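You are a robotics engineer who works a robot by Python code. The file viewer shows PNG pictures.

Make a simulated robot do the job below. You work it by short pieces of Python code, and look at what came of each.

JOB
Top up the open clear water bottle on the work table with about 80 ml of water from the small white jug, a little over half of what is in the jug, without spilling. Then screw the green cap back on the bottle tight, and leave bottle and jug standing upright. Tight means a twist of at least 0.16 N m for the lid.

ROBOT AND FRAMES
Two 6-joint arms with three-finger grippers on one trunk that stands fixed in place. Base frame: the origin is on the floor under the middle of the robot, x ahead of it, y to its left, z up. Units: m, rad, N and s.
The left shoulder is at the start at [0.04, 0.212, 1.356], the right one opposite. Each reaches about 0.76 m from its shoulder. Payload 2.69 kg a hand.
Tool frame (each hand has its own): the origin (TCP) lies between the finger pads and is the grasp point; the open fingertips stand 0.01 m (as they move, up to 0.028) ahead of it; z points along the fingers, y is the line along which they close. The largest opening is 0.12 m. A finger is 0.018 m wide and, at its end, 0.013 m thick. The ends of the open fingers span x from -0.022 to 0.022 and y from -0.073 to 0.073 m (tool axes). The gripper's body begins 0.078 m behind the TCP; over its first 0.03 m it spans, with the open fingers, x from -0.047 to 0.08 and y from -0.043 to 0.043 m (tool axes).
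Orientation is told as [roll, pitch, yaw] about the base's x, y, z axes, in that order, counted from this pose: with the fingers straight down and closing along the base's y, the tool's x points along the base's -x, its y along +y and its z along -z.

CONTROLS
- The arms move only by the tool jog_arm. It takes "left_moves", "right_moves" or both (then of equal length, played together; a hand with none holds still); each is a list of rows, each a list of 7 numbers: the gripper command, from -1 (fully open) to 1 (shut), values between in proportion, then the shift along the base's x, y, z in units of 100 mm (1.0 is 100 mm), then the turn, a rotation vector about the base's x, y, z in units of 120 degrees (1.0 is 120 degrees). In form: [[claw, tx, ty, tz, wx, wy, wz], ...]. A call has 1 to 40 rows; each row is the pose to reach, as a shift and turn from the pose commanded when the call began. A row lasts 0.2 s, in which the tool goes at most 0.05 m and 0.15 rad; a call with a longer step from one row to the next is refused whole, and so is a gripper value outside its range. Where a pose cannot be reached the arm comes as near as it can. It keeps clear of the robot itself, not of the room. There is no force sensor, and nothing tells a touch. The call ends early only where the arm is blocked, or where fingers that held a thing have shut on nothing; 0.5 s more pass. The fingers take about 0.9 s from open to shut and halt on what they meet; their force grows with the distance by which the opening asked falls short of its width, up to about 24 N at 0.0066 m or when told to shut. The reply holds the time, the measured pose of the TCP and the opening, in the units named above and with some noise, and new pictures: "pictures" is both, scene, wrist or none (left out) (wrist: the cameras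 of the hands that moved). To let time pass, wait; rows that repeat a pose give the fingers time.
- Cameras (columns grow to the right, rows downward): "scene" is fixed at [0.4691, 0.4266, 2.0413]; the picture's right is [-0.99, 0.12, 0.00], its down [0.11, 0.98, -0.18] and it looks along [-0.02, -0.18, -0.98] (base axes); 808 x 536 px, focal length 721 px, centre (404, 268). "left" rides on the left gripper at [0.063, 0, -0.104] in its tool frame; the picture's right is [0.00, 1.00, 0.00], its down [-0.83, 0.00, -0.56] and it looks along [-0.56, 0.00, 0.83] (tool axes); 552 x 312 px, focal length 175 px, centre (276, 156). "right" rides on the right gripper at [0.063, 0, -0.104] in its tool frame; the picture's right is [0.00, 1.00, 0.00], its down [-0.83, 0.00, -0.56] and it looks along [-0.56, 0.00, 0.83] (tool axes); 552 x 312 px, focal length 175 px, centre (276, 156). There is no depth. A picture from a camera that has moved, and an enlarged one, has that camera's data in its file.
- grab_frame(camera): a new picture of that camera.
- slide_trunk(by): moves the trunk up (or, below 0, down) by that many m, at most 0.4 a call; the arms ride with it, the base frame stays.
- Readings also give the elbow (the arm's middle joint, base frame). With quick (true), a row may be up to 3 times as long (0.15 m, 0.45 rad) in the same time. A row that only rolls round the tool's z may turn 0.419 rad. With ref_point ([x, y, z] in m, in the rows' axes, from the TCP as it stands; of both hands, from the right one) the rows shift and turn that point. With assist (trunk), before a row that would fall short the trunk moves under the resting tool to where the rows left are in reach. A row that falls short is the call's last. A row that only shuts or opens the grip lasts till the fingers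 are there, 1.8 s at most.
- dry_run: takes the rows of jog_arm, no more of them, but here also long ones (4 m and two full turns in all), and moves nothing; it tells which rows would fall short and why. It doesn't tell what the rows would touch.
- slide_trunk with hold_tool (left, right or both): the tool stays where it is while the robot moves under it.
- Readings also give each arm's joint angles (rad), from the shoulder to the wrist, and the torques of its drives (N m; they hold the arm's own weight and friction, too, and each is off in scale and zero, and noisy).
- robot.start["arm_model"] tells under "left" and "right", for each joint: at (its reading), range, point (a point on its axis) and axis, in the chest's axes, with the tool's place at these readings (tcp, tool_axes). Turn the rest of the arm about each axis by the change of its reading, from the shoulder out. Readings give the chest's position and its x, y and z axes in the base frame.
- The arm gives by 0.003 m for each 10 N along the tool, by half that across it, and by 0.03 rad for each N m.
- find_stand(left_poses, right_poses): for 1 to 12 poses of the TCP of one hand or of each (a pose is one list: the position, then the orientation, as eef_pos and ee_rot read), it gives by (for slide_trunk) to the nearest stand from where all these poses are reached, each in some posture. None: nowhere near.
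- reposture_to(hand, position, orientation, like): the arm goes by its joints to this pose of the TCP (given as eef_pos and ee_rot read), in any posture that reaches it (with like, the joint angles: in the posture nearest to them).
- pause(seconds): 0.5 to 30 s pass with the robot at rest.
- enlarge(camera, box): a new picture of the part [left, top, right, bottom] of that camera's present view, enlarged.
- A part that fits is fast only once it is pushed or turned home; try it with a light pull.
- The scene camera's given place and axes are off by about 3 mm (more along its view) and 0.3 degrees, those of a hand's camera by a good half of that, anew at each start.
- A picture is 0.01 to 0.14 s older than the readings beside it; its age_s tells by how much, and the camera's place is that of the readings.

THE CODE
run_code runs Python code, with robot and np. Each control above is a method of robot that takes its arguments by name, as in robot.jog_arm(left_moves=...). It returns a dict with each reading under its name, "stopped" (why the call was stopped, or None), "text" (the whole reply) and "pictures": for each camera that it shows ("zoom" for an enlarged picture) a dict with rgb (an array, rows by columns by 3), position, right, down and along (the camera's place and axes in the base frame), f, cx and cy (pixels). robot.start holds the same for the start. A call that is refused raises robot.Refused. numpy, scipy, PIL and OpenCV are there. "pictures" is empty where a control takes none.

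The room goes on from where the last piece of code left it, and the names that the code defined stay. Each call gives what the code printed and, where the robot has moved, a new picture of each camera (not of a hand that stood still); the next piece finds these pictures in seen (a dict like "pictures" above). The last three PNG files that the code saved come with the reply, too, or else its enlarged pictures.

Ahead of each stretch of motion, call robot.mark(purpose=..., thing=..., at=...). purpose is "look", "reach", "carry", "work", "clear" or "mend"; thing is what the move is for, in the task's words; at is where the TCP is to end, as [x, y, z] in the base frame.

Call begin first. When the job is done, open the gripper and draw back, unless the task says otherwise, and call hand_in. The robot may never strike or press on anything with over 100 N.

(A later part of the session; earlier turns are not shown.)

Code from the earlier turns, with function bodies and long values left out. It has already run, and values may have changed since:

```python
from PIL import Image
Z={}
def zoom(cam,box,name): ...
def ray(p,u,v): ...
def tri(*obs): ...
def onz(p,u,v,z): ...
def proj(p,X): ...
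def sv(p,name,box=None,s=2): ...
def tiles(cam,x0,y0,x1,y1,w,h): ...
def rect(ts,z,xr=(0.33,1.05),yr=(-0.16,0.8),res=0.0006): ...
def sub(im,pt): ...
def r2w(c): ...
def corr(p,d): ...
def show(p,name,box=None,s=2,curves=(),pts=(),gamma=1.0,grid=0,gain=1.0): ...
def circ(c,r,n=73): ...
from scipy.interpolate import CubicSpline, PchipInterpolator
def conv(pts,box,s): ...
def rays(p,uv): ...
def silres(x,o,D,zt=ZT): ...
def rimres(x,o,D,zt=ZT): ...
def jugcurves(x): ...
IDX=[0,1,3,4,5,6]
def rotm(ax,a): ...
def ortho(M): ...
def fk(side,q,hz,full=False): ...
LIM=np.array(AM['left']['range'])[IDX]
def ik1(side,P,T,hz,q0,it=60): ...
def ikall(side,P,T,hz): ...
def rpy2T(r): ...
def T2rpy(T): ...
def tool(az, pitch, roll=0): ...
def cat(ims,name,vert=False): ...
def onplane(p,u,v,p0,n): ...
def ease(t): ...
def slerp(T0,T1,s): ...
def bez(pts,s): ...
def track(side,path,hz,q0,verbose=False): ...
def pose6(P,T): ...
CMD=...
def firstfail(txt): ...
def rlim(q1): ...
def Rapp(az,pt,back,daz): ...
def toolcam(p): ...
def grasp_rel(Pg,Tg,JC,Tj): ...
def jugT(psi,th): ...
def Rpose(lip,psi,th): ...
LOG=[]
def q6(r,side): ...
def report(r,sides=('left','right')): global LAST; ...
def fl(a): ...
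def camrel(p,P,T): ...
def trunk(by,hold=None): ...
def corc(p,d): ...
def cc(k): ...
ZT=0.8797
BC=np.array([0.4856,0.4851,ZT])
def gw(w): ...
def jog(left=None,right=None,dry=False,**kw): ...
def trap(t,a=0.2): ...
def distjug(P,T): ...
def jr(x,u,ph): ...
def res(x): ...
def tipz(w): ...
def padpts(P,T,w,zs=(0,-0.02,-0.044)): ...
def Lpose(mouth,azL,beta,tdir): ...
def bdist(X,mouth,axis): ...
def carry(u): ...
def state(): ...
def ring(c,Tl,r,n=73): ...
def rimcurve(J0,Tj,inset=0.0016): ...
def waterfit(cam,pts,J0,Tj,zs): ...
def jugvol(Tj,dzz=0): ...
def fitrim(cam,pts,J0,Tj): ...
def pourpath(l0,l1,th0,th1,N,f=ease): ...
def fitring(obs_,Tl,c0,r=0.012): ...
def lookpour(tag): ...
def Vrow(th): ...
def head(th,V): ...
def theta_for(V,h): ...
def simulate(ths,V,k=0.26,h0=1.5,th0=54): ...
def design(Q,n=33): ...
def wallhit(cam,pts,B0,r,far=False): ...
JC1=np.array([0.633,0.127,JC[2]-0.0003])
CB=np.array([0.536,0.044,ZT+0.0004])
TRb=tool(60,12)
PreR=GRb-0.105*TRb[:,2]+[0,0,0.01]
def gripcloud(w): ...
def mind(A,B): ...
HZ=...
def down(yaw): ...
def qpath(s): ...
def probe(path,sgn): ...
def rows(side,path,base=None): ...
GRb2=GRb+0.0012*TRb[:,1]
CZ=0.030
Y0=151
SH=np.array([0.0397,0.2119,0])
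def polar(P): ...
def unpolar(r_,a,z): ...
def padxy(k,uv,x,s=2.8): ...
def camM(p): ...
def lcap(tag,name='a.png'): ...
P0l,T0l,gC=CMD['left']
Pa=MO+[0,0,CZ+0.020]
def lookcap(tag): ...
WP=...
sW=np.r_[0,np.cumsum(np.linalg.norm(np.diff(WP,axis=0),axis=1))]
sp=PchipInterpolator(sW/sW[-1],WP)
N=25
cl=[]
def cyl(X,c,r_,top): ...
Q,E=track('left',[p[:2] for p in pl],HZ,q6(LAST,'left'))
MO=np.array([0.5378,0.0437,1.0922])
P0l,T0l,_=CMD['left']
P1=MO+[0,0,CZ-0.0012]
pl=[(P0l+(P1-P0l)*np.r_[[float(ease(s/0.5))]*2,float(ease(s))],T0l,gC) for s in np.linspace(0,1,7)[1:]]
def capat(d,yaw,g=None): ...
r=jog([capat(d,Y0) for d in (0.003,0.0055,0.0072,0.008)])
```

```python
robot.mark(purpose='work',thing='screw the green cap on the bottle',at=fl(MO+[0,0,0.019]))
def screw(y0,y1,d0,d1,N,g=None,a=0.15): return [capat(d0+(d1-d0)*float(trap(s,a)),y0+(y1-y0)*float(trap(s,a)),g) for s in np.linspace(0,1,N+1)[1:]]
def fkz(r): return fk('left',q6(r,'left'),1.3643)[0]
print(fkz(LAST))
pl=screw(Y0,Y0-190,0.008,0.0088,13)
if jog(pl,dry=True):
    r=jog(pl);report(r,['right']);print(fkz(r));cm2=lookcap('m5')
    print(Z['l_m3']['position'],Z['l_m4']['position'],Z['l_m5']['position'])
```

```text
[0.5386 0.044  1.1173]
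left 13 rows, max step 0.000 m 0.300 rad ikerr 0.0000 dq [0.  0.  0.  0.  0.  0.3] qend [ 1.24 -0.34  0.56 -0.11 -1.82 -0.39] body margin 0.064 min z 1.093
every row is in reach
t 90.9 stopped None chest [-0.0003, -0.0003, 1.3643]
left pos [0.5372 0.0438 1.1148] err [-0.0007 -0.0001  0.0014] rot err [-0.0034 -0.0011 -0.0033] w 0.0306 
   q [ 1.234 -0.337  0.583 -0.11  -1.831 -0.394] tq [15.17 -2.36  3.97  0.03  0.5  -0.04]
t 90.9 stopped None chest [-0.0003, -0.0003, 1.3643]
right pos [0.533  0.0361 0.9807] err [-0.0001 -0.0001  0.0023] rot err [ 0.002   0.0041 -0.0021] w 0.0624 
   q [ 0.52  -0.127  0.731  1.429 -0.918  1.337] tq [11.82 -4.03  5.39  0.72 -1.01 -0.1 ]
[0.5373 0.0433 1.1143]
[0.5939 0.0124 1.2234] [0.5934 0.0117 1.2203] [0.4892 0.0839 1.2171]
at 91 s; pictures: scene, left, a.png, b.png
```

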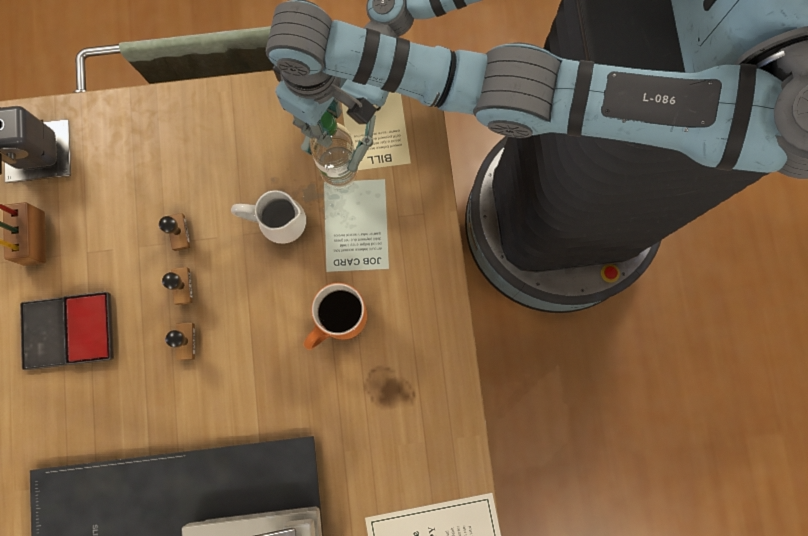

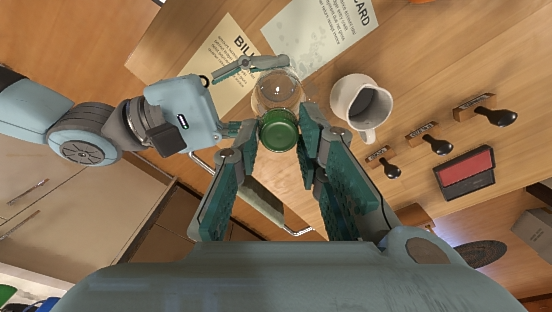

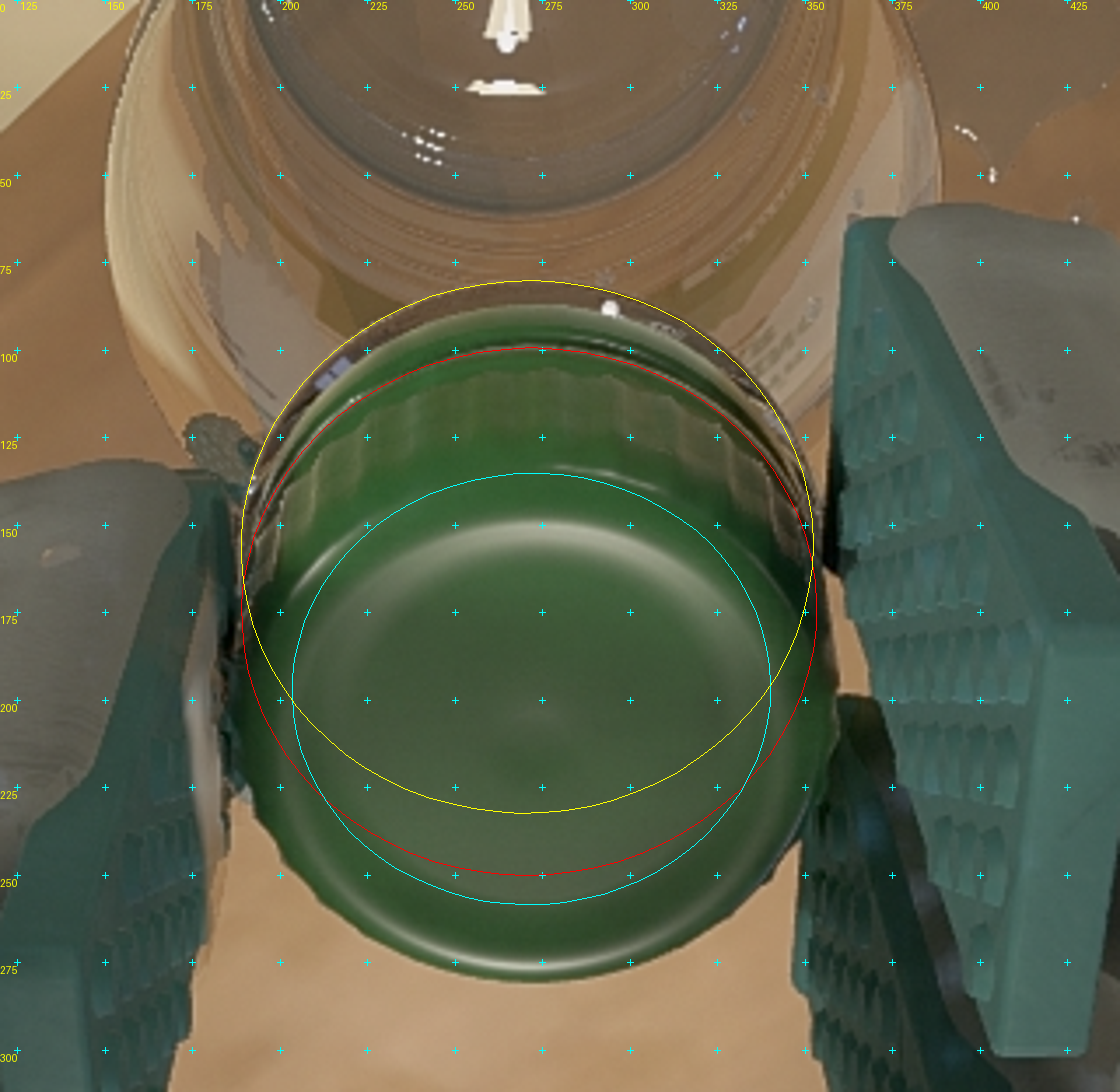

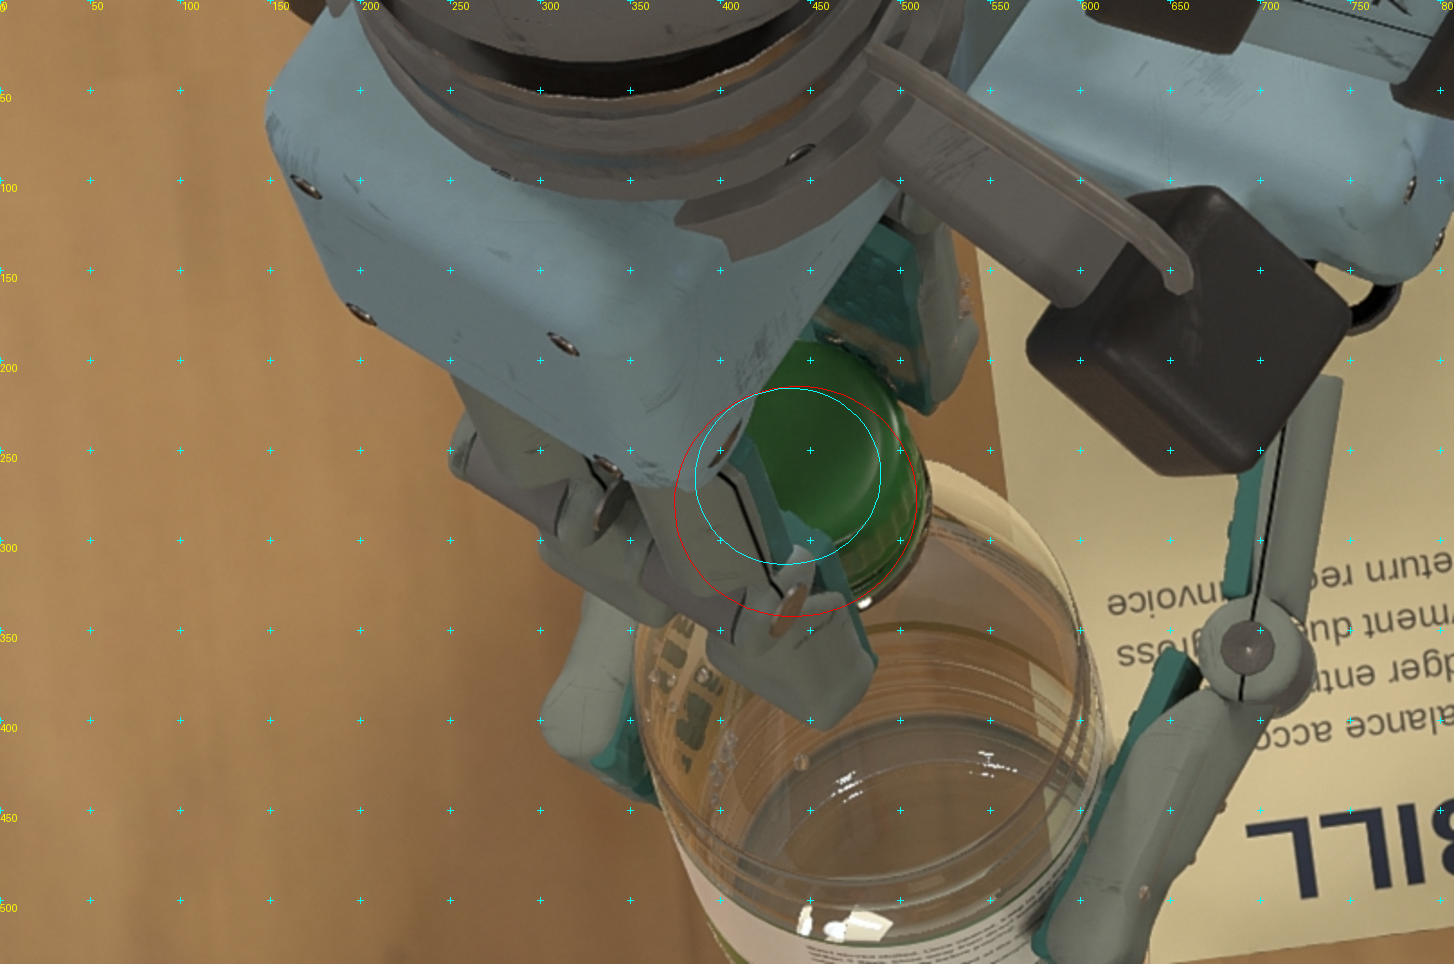

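```python
MO[:2]+=[-0.0006,0.0001];YAW=Y0-190;DEP=0.0088
def turn(deg,dd,N,g=None):
    global YAW,DEP
    r=jog(screw(YAW,YAW-deg,DEP,DEP+dd,N,g,0.25));YAW-=deg;DEP+=dd
    print('   total',Y0-YAW,'fk',fkz(r),'R tq',np.array(r['right_joint torques'])[IDX]);return r
r=turn(85,0.0012,6)
if abs(r['left_joint torques'][6]+0.05)<0.1: r=turn(30,0.0004,3)
cm2=lookcap('m6')
```

```text
t 92.8 stopped None chest [-0.0005, -0.0004, 1.3643]
left pos [0.5383 0.0454 1.1111] err [ 0.001   0.0014 -0.0011] rot err [0.002  0.0047 0.0002] w 0.0306 
   q [ 1.246 -0.337  0.55  -0.11  -1.817 -1.871] tq [14.63 -2.57  3.68 -0.01 -0.05 -0.15]
   total 275 fk [0.5372 0.0435 1.1124] R tq [12.45 -3.14  5.45  1.09 -0.22 -0.09]
t 94.0 stopped None chest [-0.0001, -0.0004, 1.3643]
left pos [0.5372 0.0442 1.111 ] err [-0.0001  0.0002 -0.0008] rot err [-0.0031  0.0041 -0.0052] w 0.0306 
   q [ 1.244 -0.335  0.553 -0.106 -1.817 -2.4  ] tq [16.09 -2.61  4.08  0.19 -0.05 -0.08]
   total 305 fk [0.5373 0.0436 1.112 ] R tq [11.82 -2.95  5.34  0.79 -0.52  0.02]
at 94 s; pictures: scene, left, a.png, b.png
```

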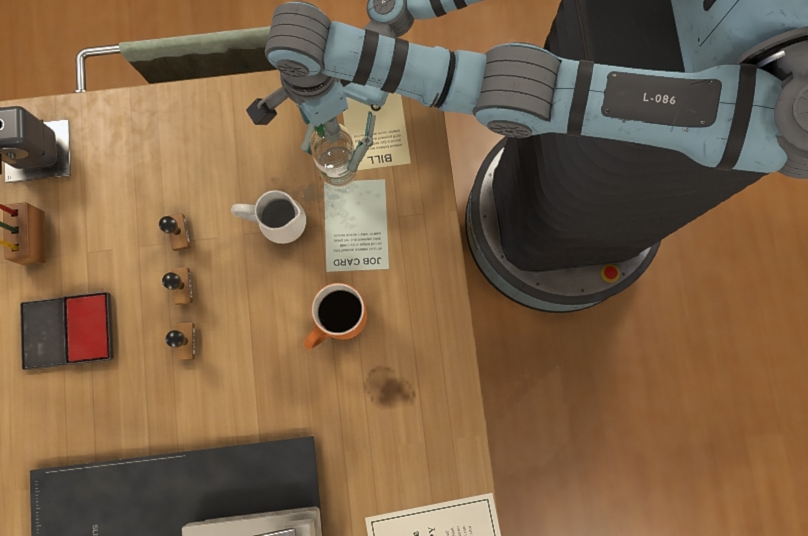

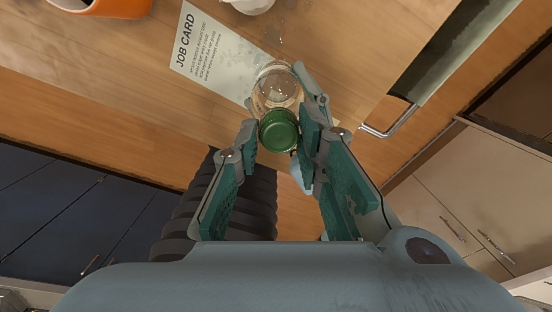

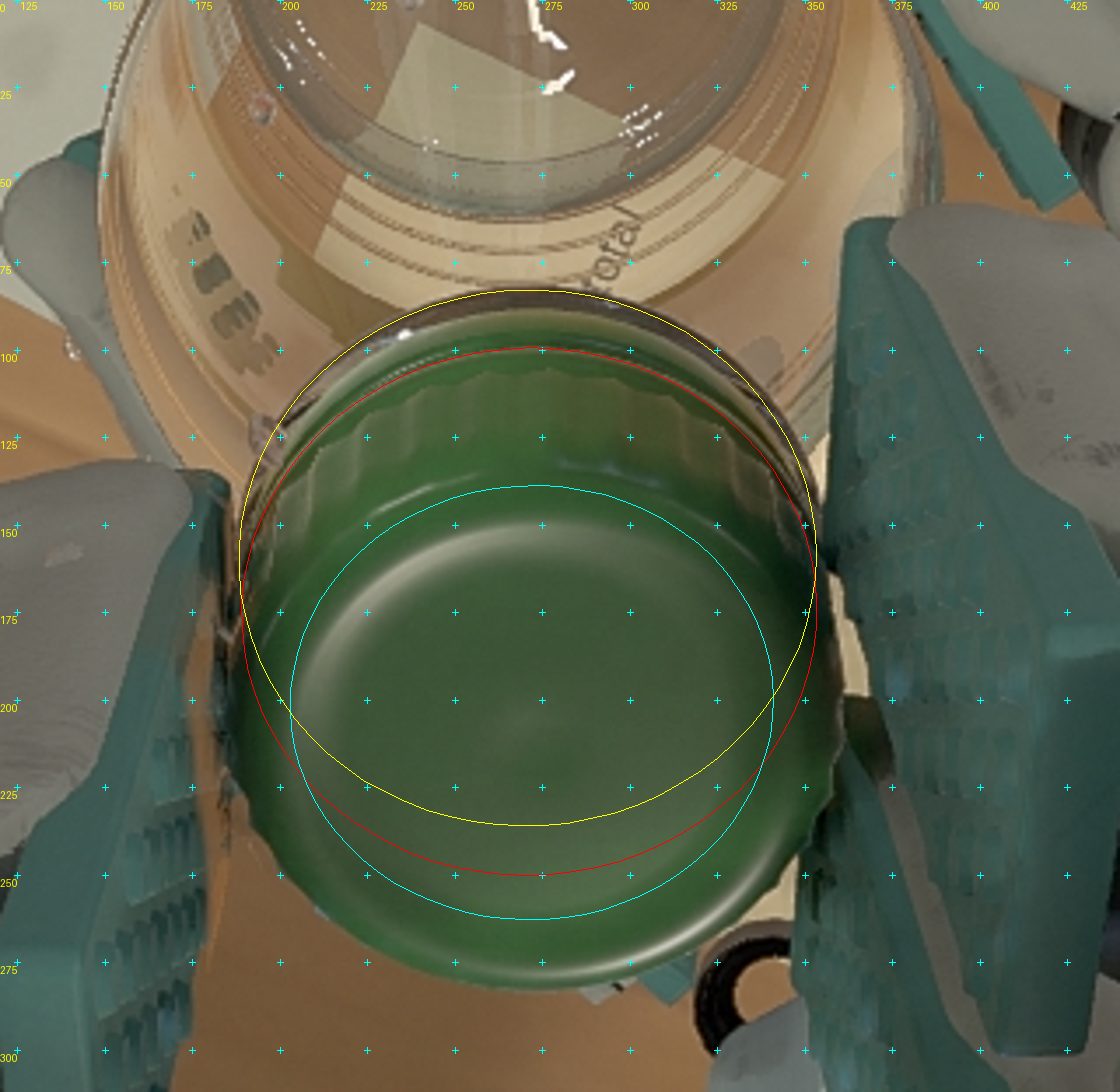

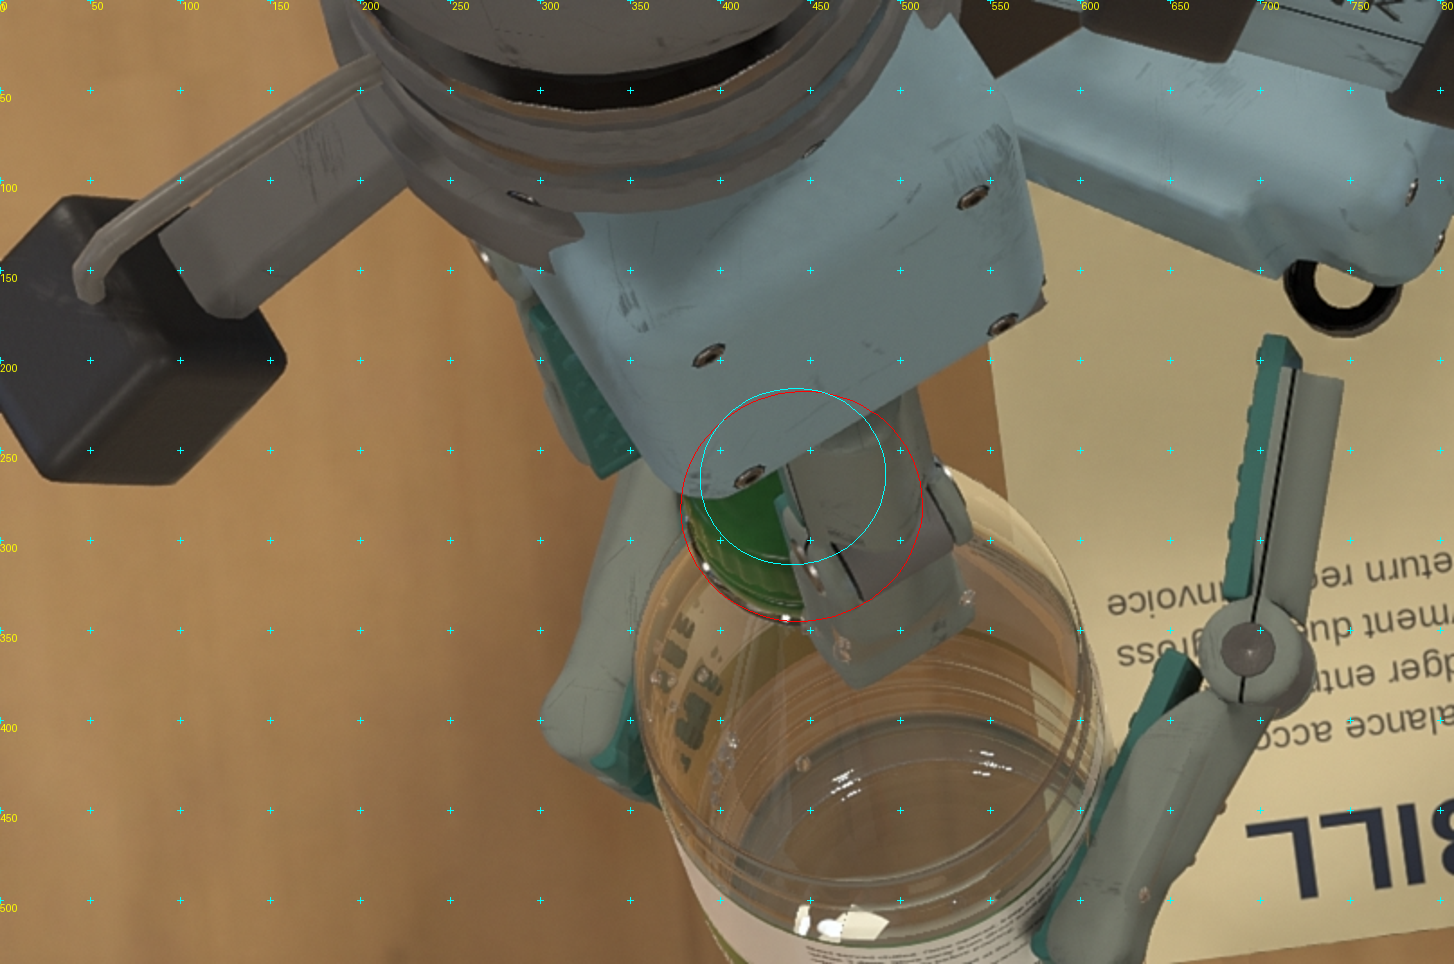

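```python
def ribs(tag):
    zoom('left',[230,105,330,161],tag);return show(Z[tag],None,(150,10,400,140),s=4,gamma=0.8,grid=25)
ims=[ribs('l_t0')]
gF=gw(0.0254)
r=jog([capat(DEP,YAW,gF)]);ims.append(ribs('l_t1'))
r=turn(7.5,0,2,gF);ims.append(ribs('l_t2'))
cat(ims,'a.png',True)
```

```text
t 94.9 stopped None chest [-0.0001, -0.0004, 1.3643]
left pos [0.5374 0.0442 1.111 ] err [ 0.0001  0.0002 -0.0008] rot err [-0.0004  0.0054 -0.0042] w 0.0306 
   q [ 1.248 -0.333  0.543 -0.105 -1.812 -2.396] tq [15.61 -2.35  4.3   0.11  0.11 -0.06]
t 95.7 stopped None chest [-0.0004, -0.0005, 1.3643]
left pos [0.5371 0.0441 1.1109] err [-0.0002  0.0001 -0.0009] rot err [-0.0003  0.0041 -0.0013] w 0.0306 
   q [ 1.246 -0.335  0.546 -0.106 -1.812 -2.525] tq [15.41 -2.04  4.31  0.16 -0.14 -0.35]
   total 312.5 fk [0.5376 0.0435 1.1114] R tq [11.88 -3.68  5.07  0.83 -0.42 -0.09]
at 96 s; pictures: scene, left, a.png
```

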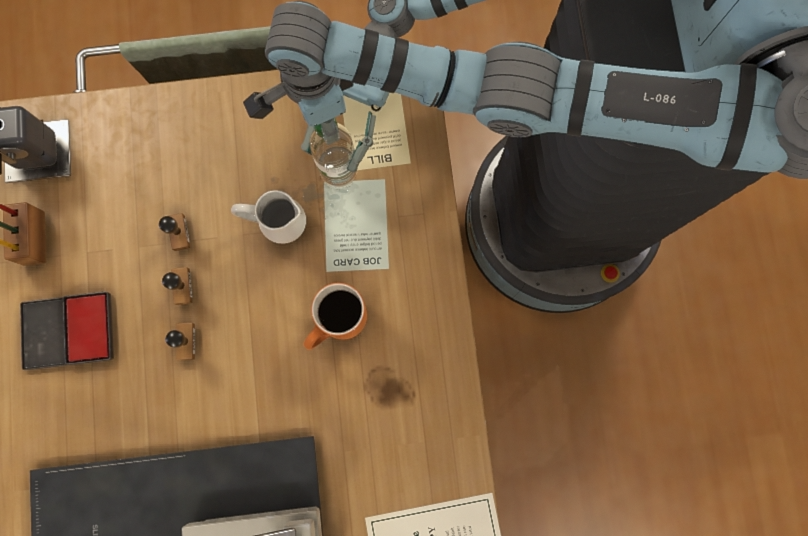

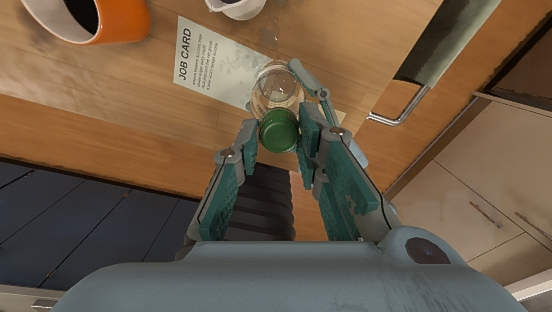

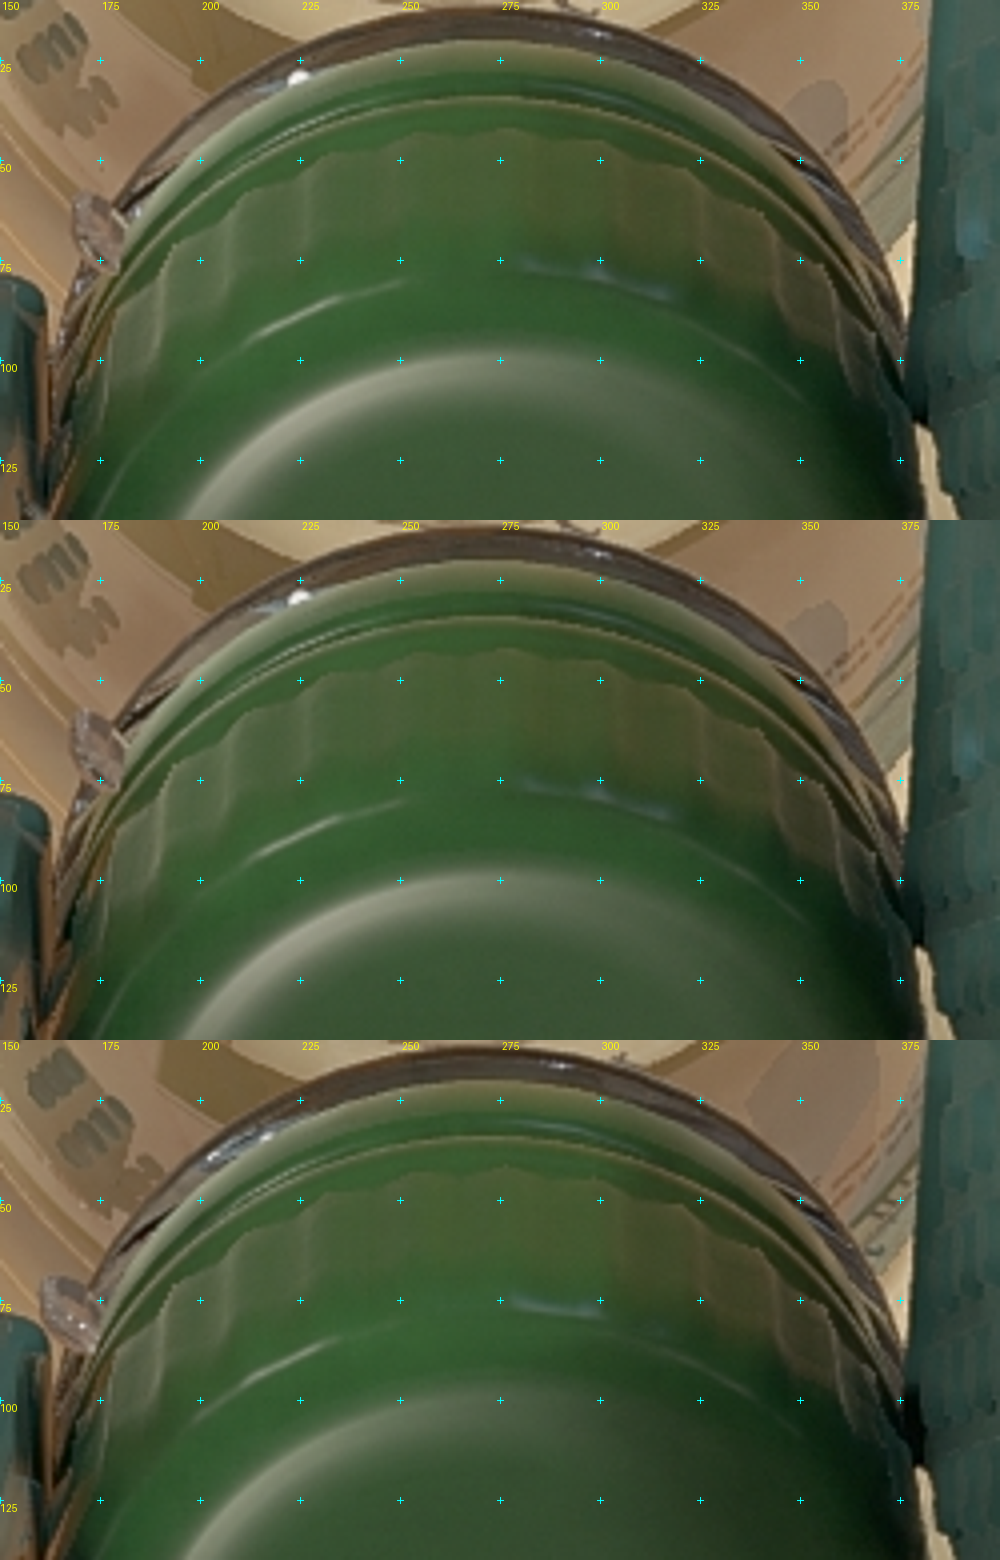

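```python
zoom('right',[200,60,360,200],'r_t2')
r=turn(7.5,0,2,gF);ims=[ims[-1],ribs('l_t3')];zoom('right',[200,60,360,200],'r_t3')
cat(ims,'a.png',True)
a=Z['r_t2']['rgb'].mean(2);b=Z['r_t3']['rgb'].mean(2)
Image.fromarray(np.stack([a,b,b],-1).astype(np.uint8)).resize((1380,780),Image.BICUBIC).save('b.png')
print([l[0]['left_joint torques'][6] for l in LOG[-18:]])
```

```text
t 96.7 stopped None chest [-0.0004, -0.0003, 1.3643]
left pos [0.5368 0.0444 1.111 ] err [-0.0005  0.0004 -0.0008] rot err [ 0.0022  0.0045 -0.0014] w 0.0306 
   q [ 1.243 -0.335  0.557 -0.11  -1.817 -2.66 ] tq [15.87 -2.94  4.06  0.2  -0.13 -0.34]
   total 320.0 fk [0.538  0.0443 1.1125] R tq [11.63 -2.92  4.73  0.74 -0.25  0.03]
[-0.01, -0.05, -0.06, 0.0, -0.03, -0.07, -0.1, -0.01, -0.07, -0.07, -0.07, -0.04, -0.04, -0.15, -0.08, -0.06, -0.35, -0.34]
at 97 s; pictures: scene, left, a.png, b.png
```

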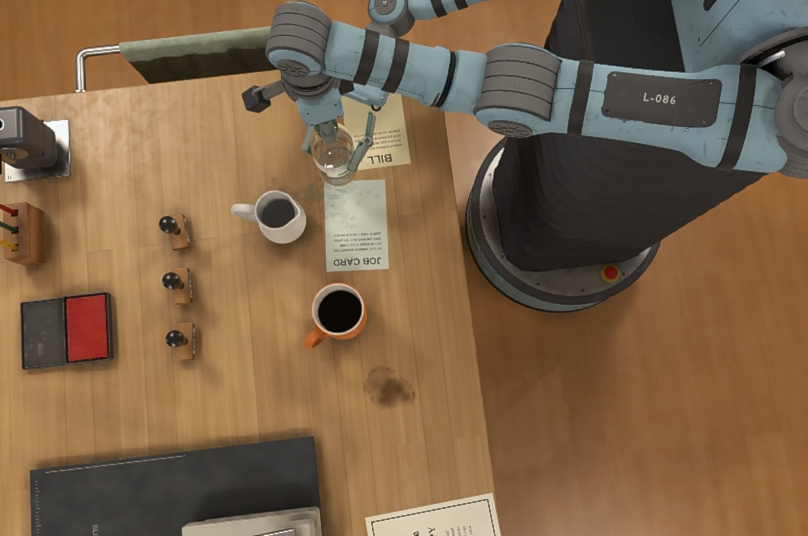

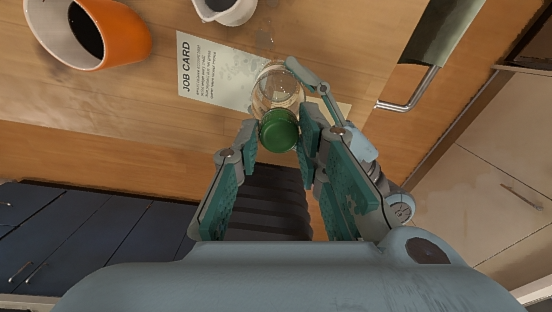

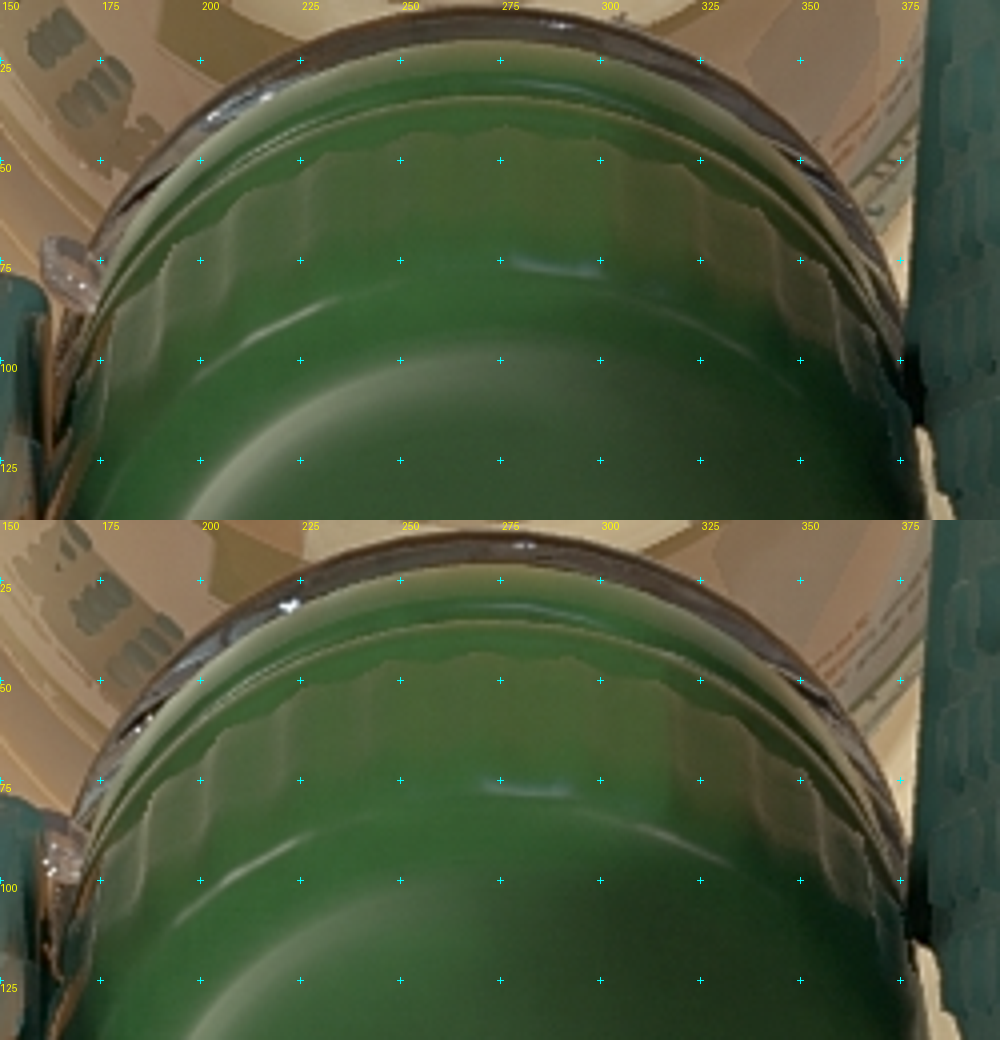

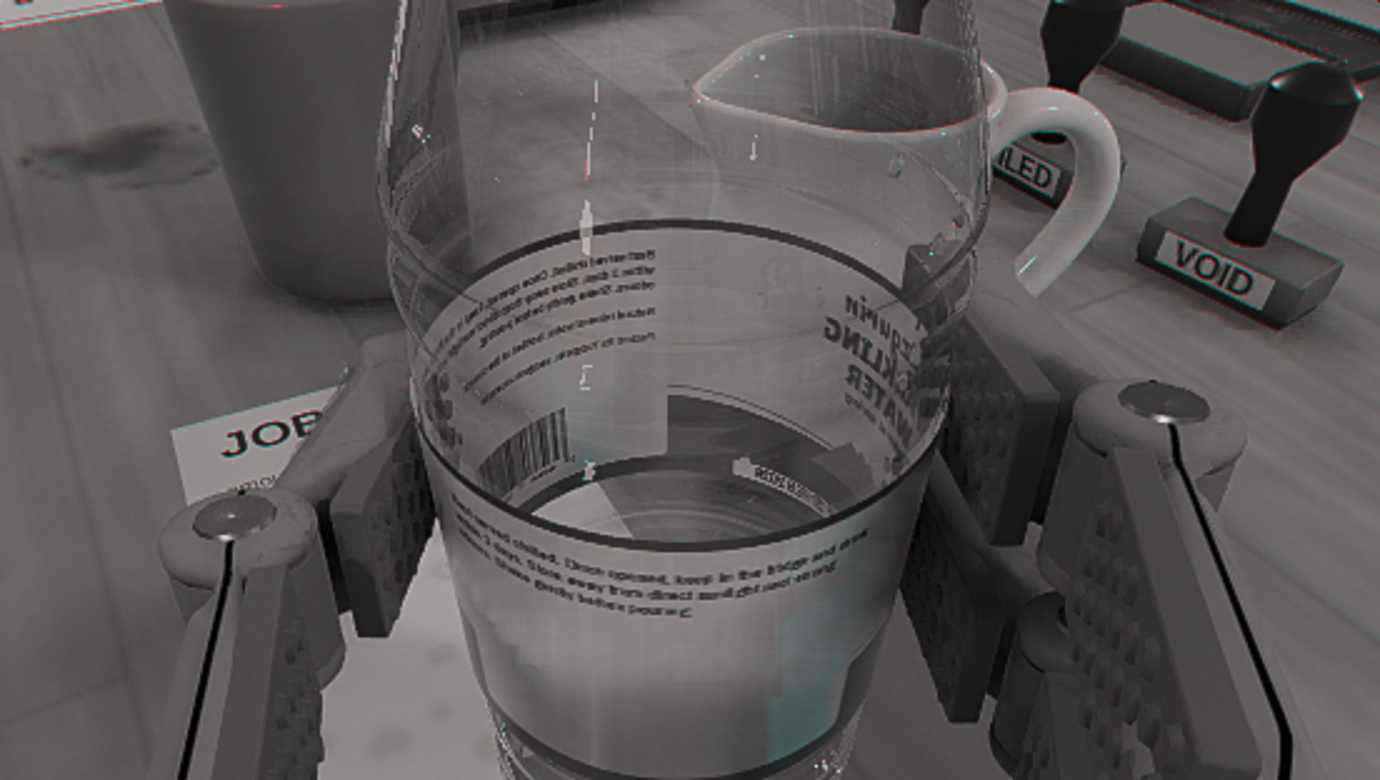

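```python
gF=gw(0.022)
r=turn(11,-0.0018,3,gF);ims=[ims[-1],ribs('l_t4')];cat(ims,'a.png',True)
lcap('l_t5','b.png');print(Z['l_t3']['position'],Z['l_t4']['position'])
zoom('right',[200,60,360,200],'r_t4');a=Z['r_t2']['rgb'].mean(2);b=Z['r_t4']['rgb'].mean(2)
Image.fromarray(np.stack([a,b,b],-1).astype(np.uint8)).resize((1104,624),Image.BICUBIC).save('c.png')
```

```text
t 97.9 stopped None chest [0.0002, -0.0003, 1.3643]
left pos [0.5367 0.0437 1.1112] err [-0.0006 -0.0003 -0.0024] rot err [-0.      0.009   0.0026] w 0.0306 
   q [ 1.246 -0.337  0.55  -0.106 -1.817 -2.845] tq [18.21 -1.78  5.51 -0.09 -0.17 -0.45]
   total 331.0 fk [0.5369 0.0426 1.1124] R tq [10.72 -1.65  4.07  0.51 -0.37  0.06]
[0.5997 0.0561 1.2141] [0.602  0.0436 1.2135]
at 98 s; pictures: scene, left, a.png, b.png, c.png
```

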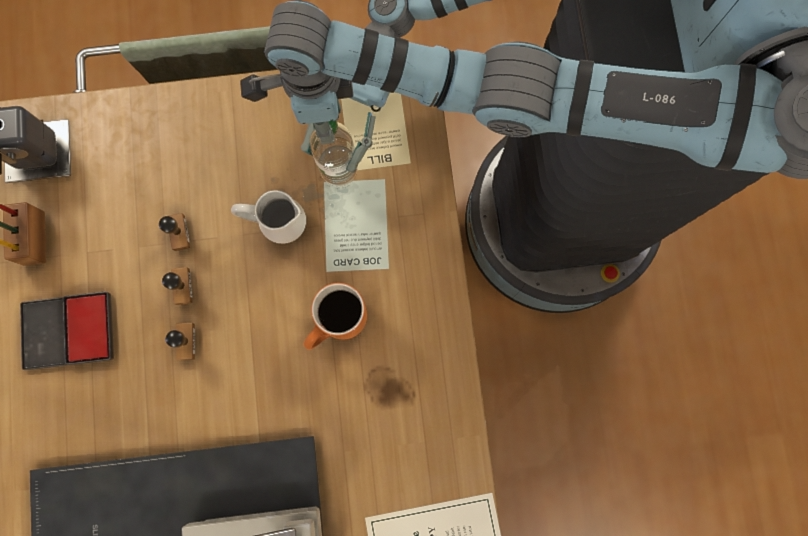

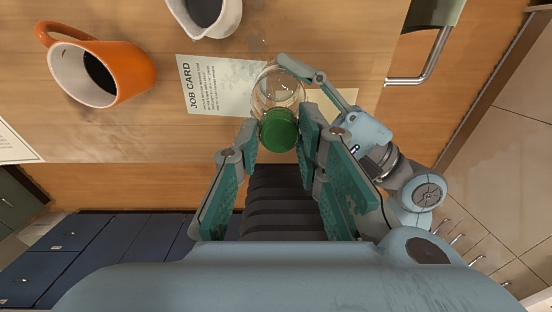

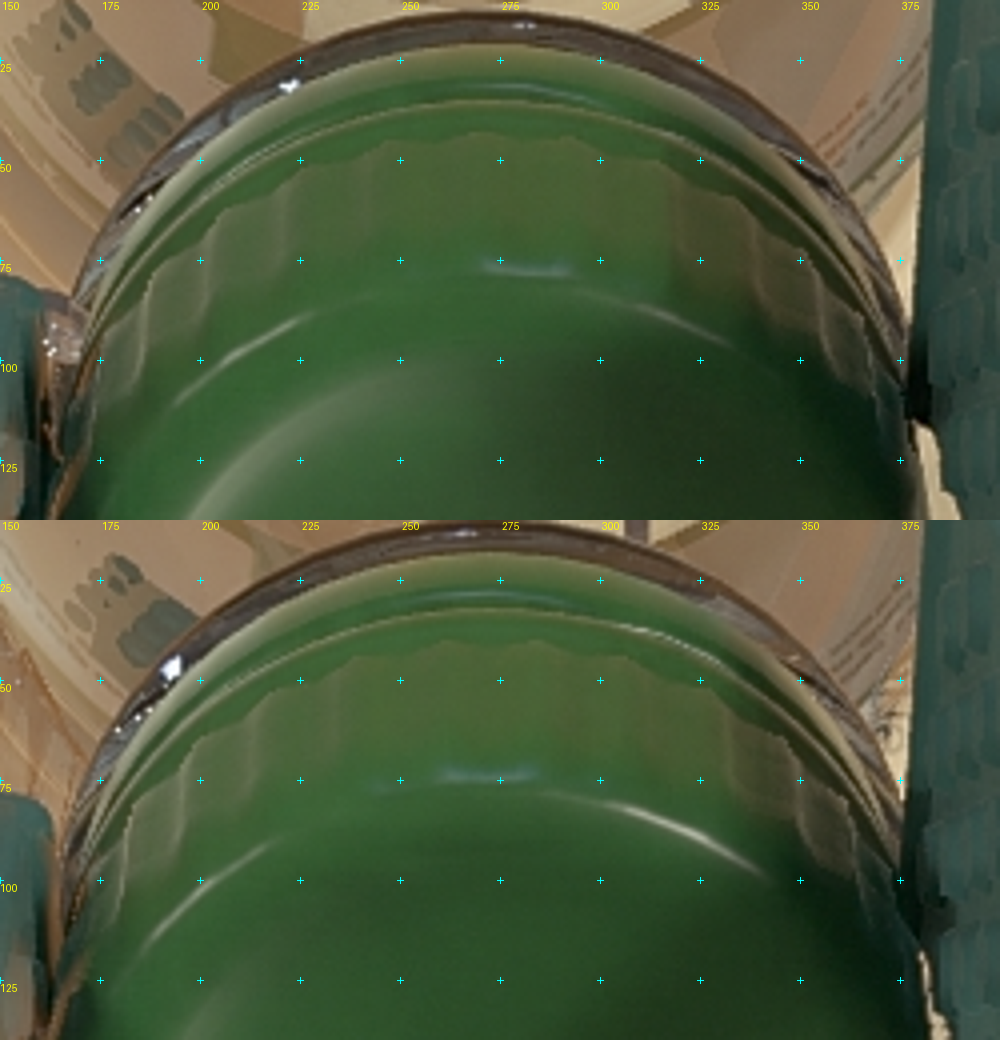

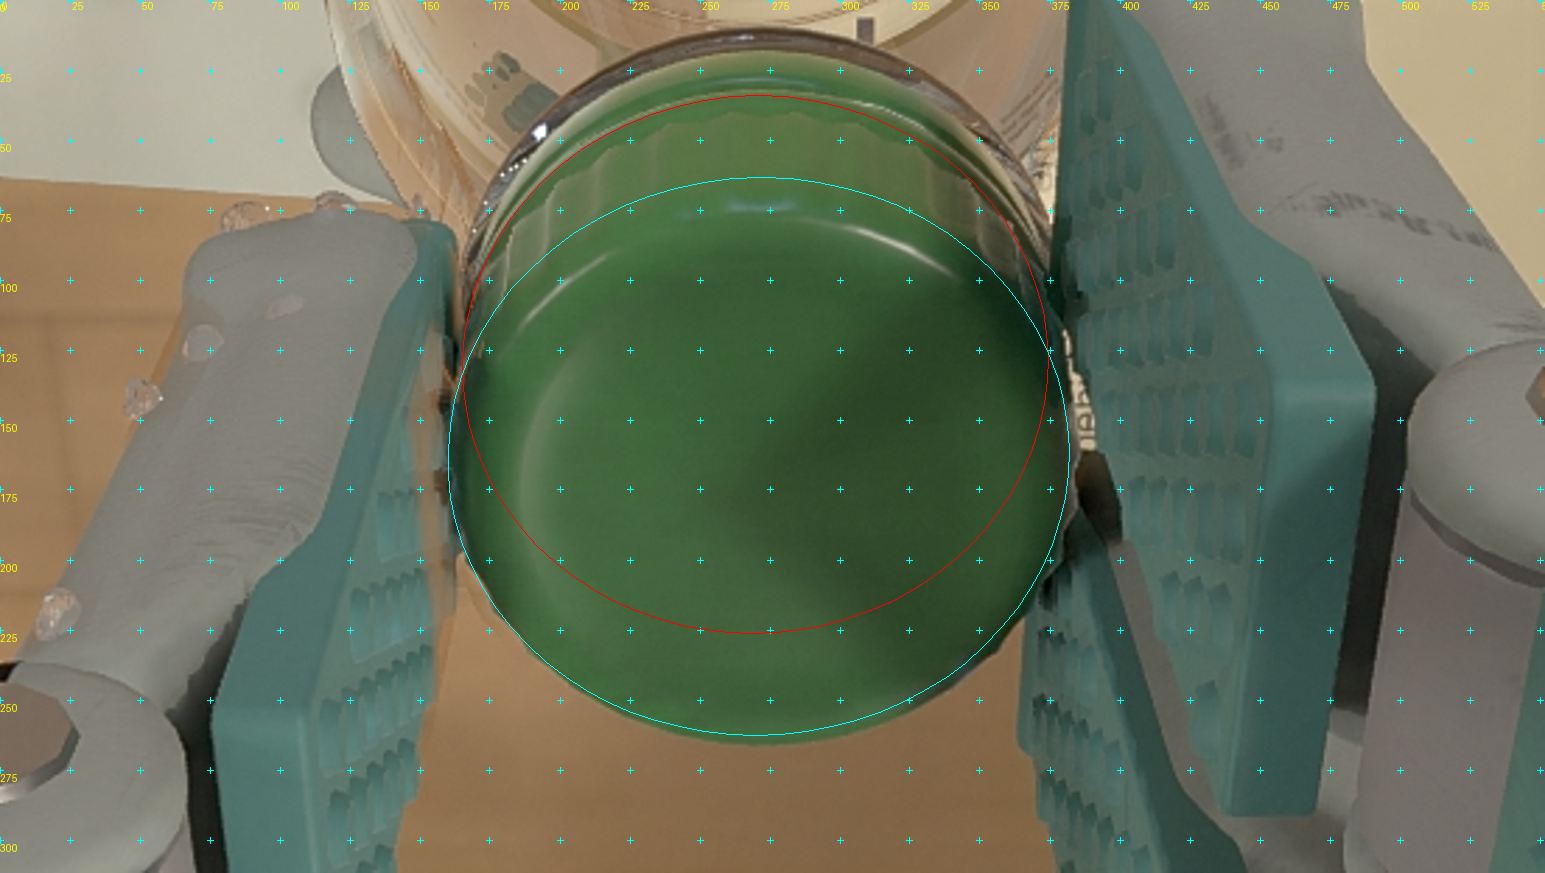

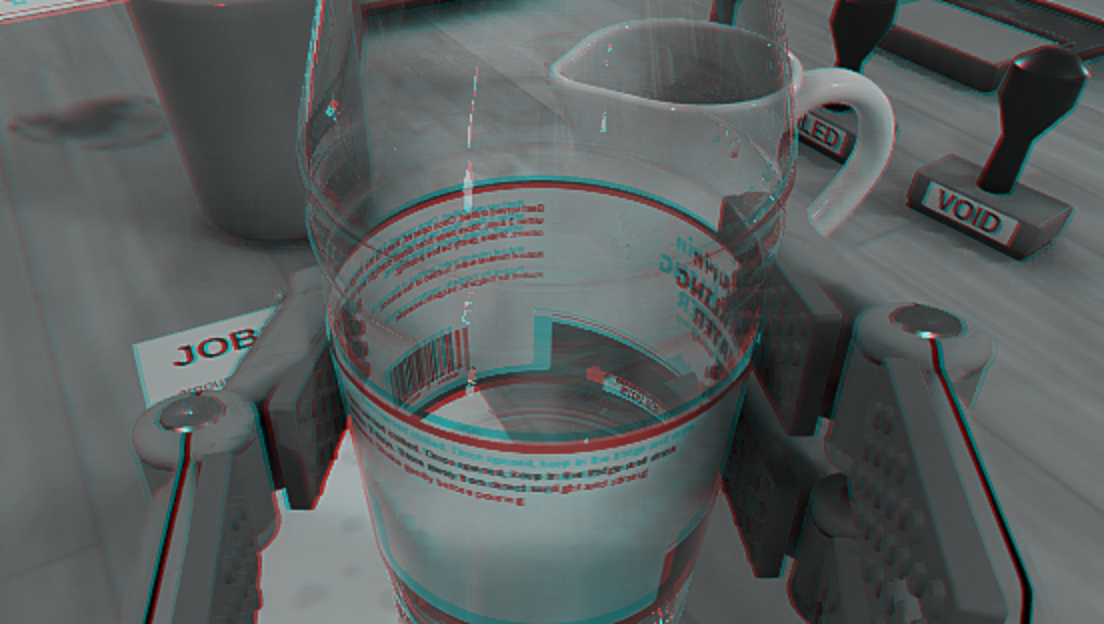

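```python
print(CMD)
print(SH, HZ, BC, CB, ZT, MO, PreR, GRb2)
r=robot.grab_frame(camera='scene')
from PIL import Image
Image.fromarray(r['pictures']['scene']['rgb']).save('s0.png')
print(r['text'])
```

```text
{'left': [array([0.5373, 0.044 , 1.1136]), array([[ 1.,  0.,  0.],
       [ 0., -1.,  0.],
       [ 0.,  0., -1.]]), 0.6333333333333333], 'right': [array([0.5331, 0.0362, 0.9784]), array([[ 0.104 ,  0.866 ,  0.4891],
       [ 0.1801, -0.5   ,  0.8471],
       [ 0.9781,  0.    , -0.2079]]), 0.06666666666666665]}
[0.0397 0.2119 0.    ] 1.365 [0.4856 0.4851 0.8797] [0.536  0.044  0.8801] 0.8797 [0.5373 0.044  1.0922] [ 0.4807 -0.0517  1.0106] [0.5331 0.0362 0.9784]
taken
at 98 s; pictures: s0.png
```

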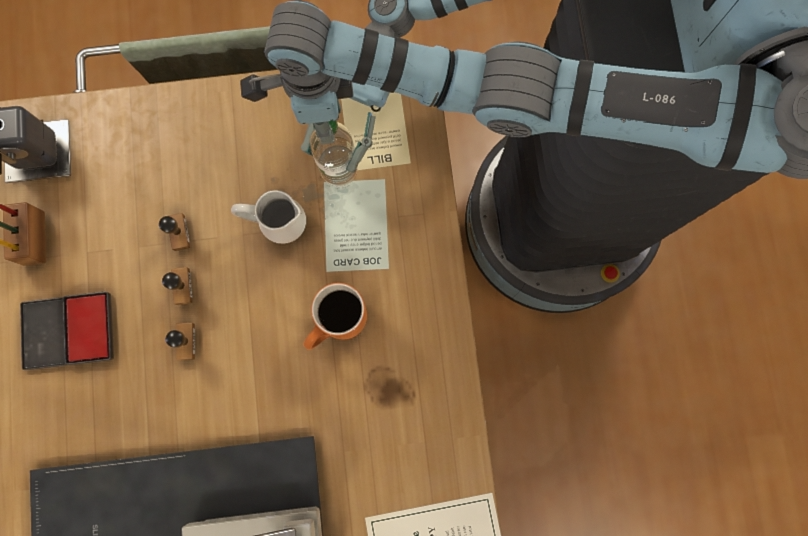

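```python
p0=robot.start['pictures']['scene']
show(p0,'a.png',None,1.5,curves=[circ(BC,0.032)] if True else ())
p1=r['pictures']['scene']
show(p1,'b.png',None,1.5,curves=[circ(BC,0.032)])
print(LIM)
```

```text
[[-1.1519  2.9671]
 [-0.4014  2.5656]
 [ 0.0349  2.5133]
 [-2.8623  2.8623]
 [-2.0071  2.0071]
 [-3.002   3.002 ]]
at 98 s; pictures: a.png, b.png
```

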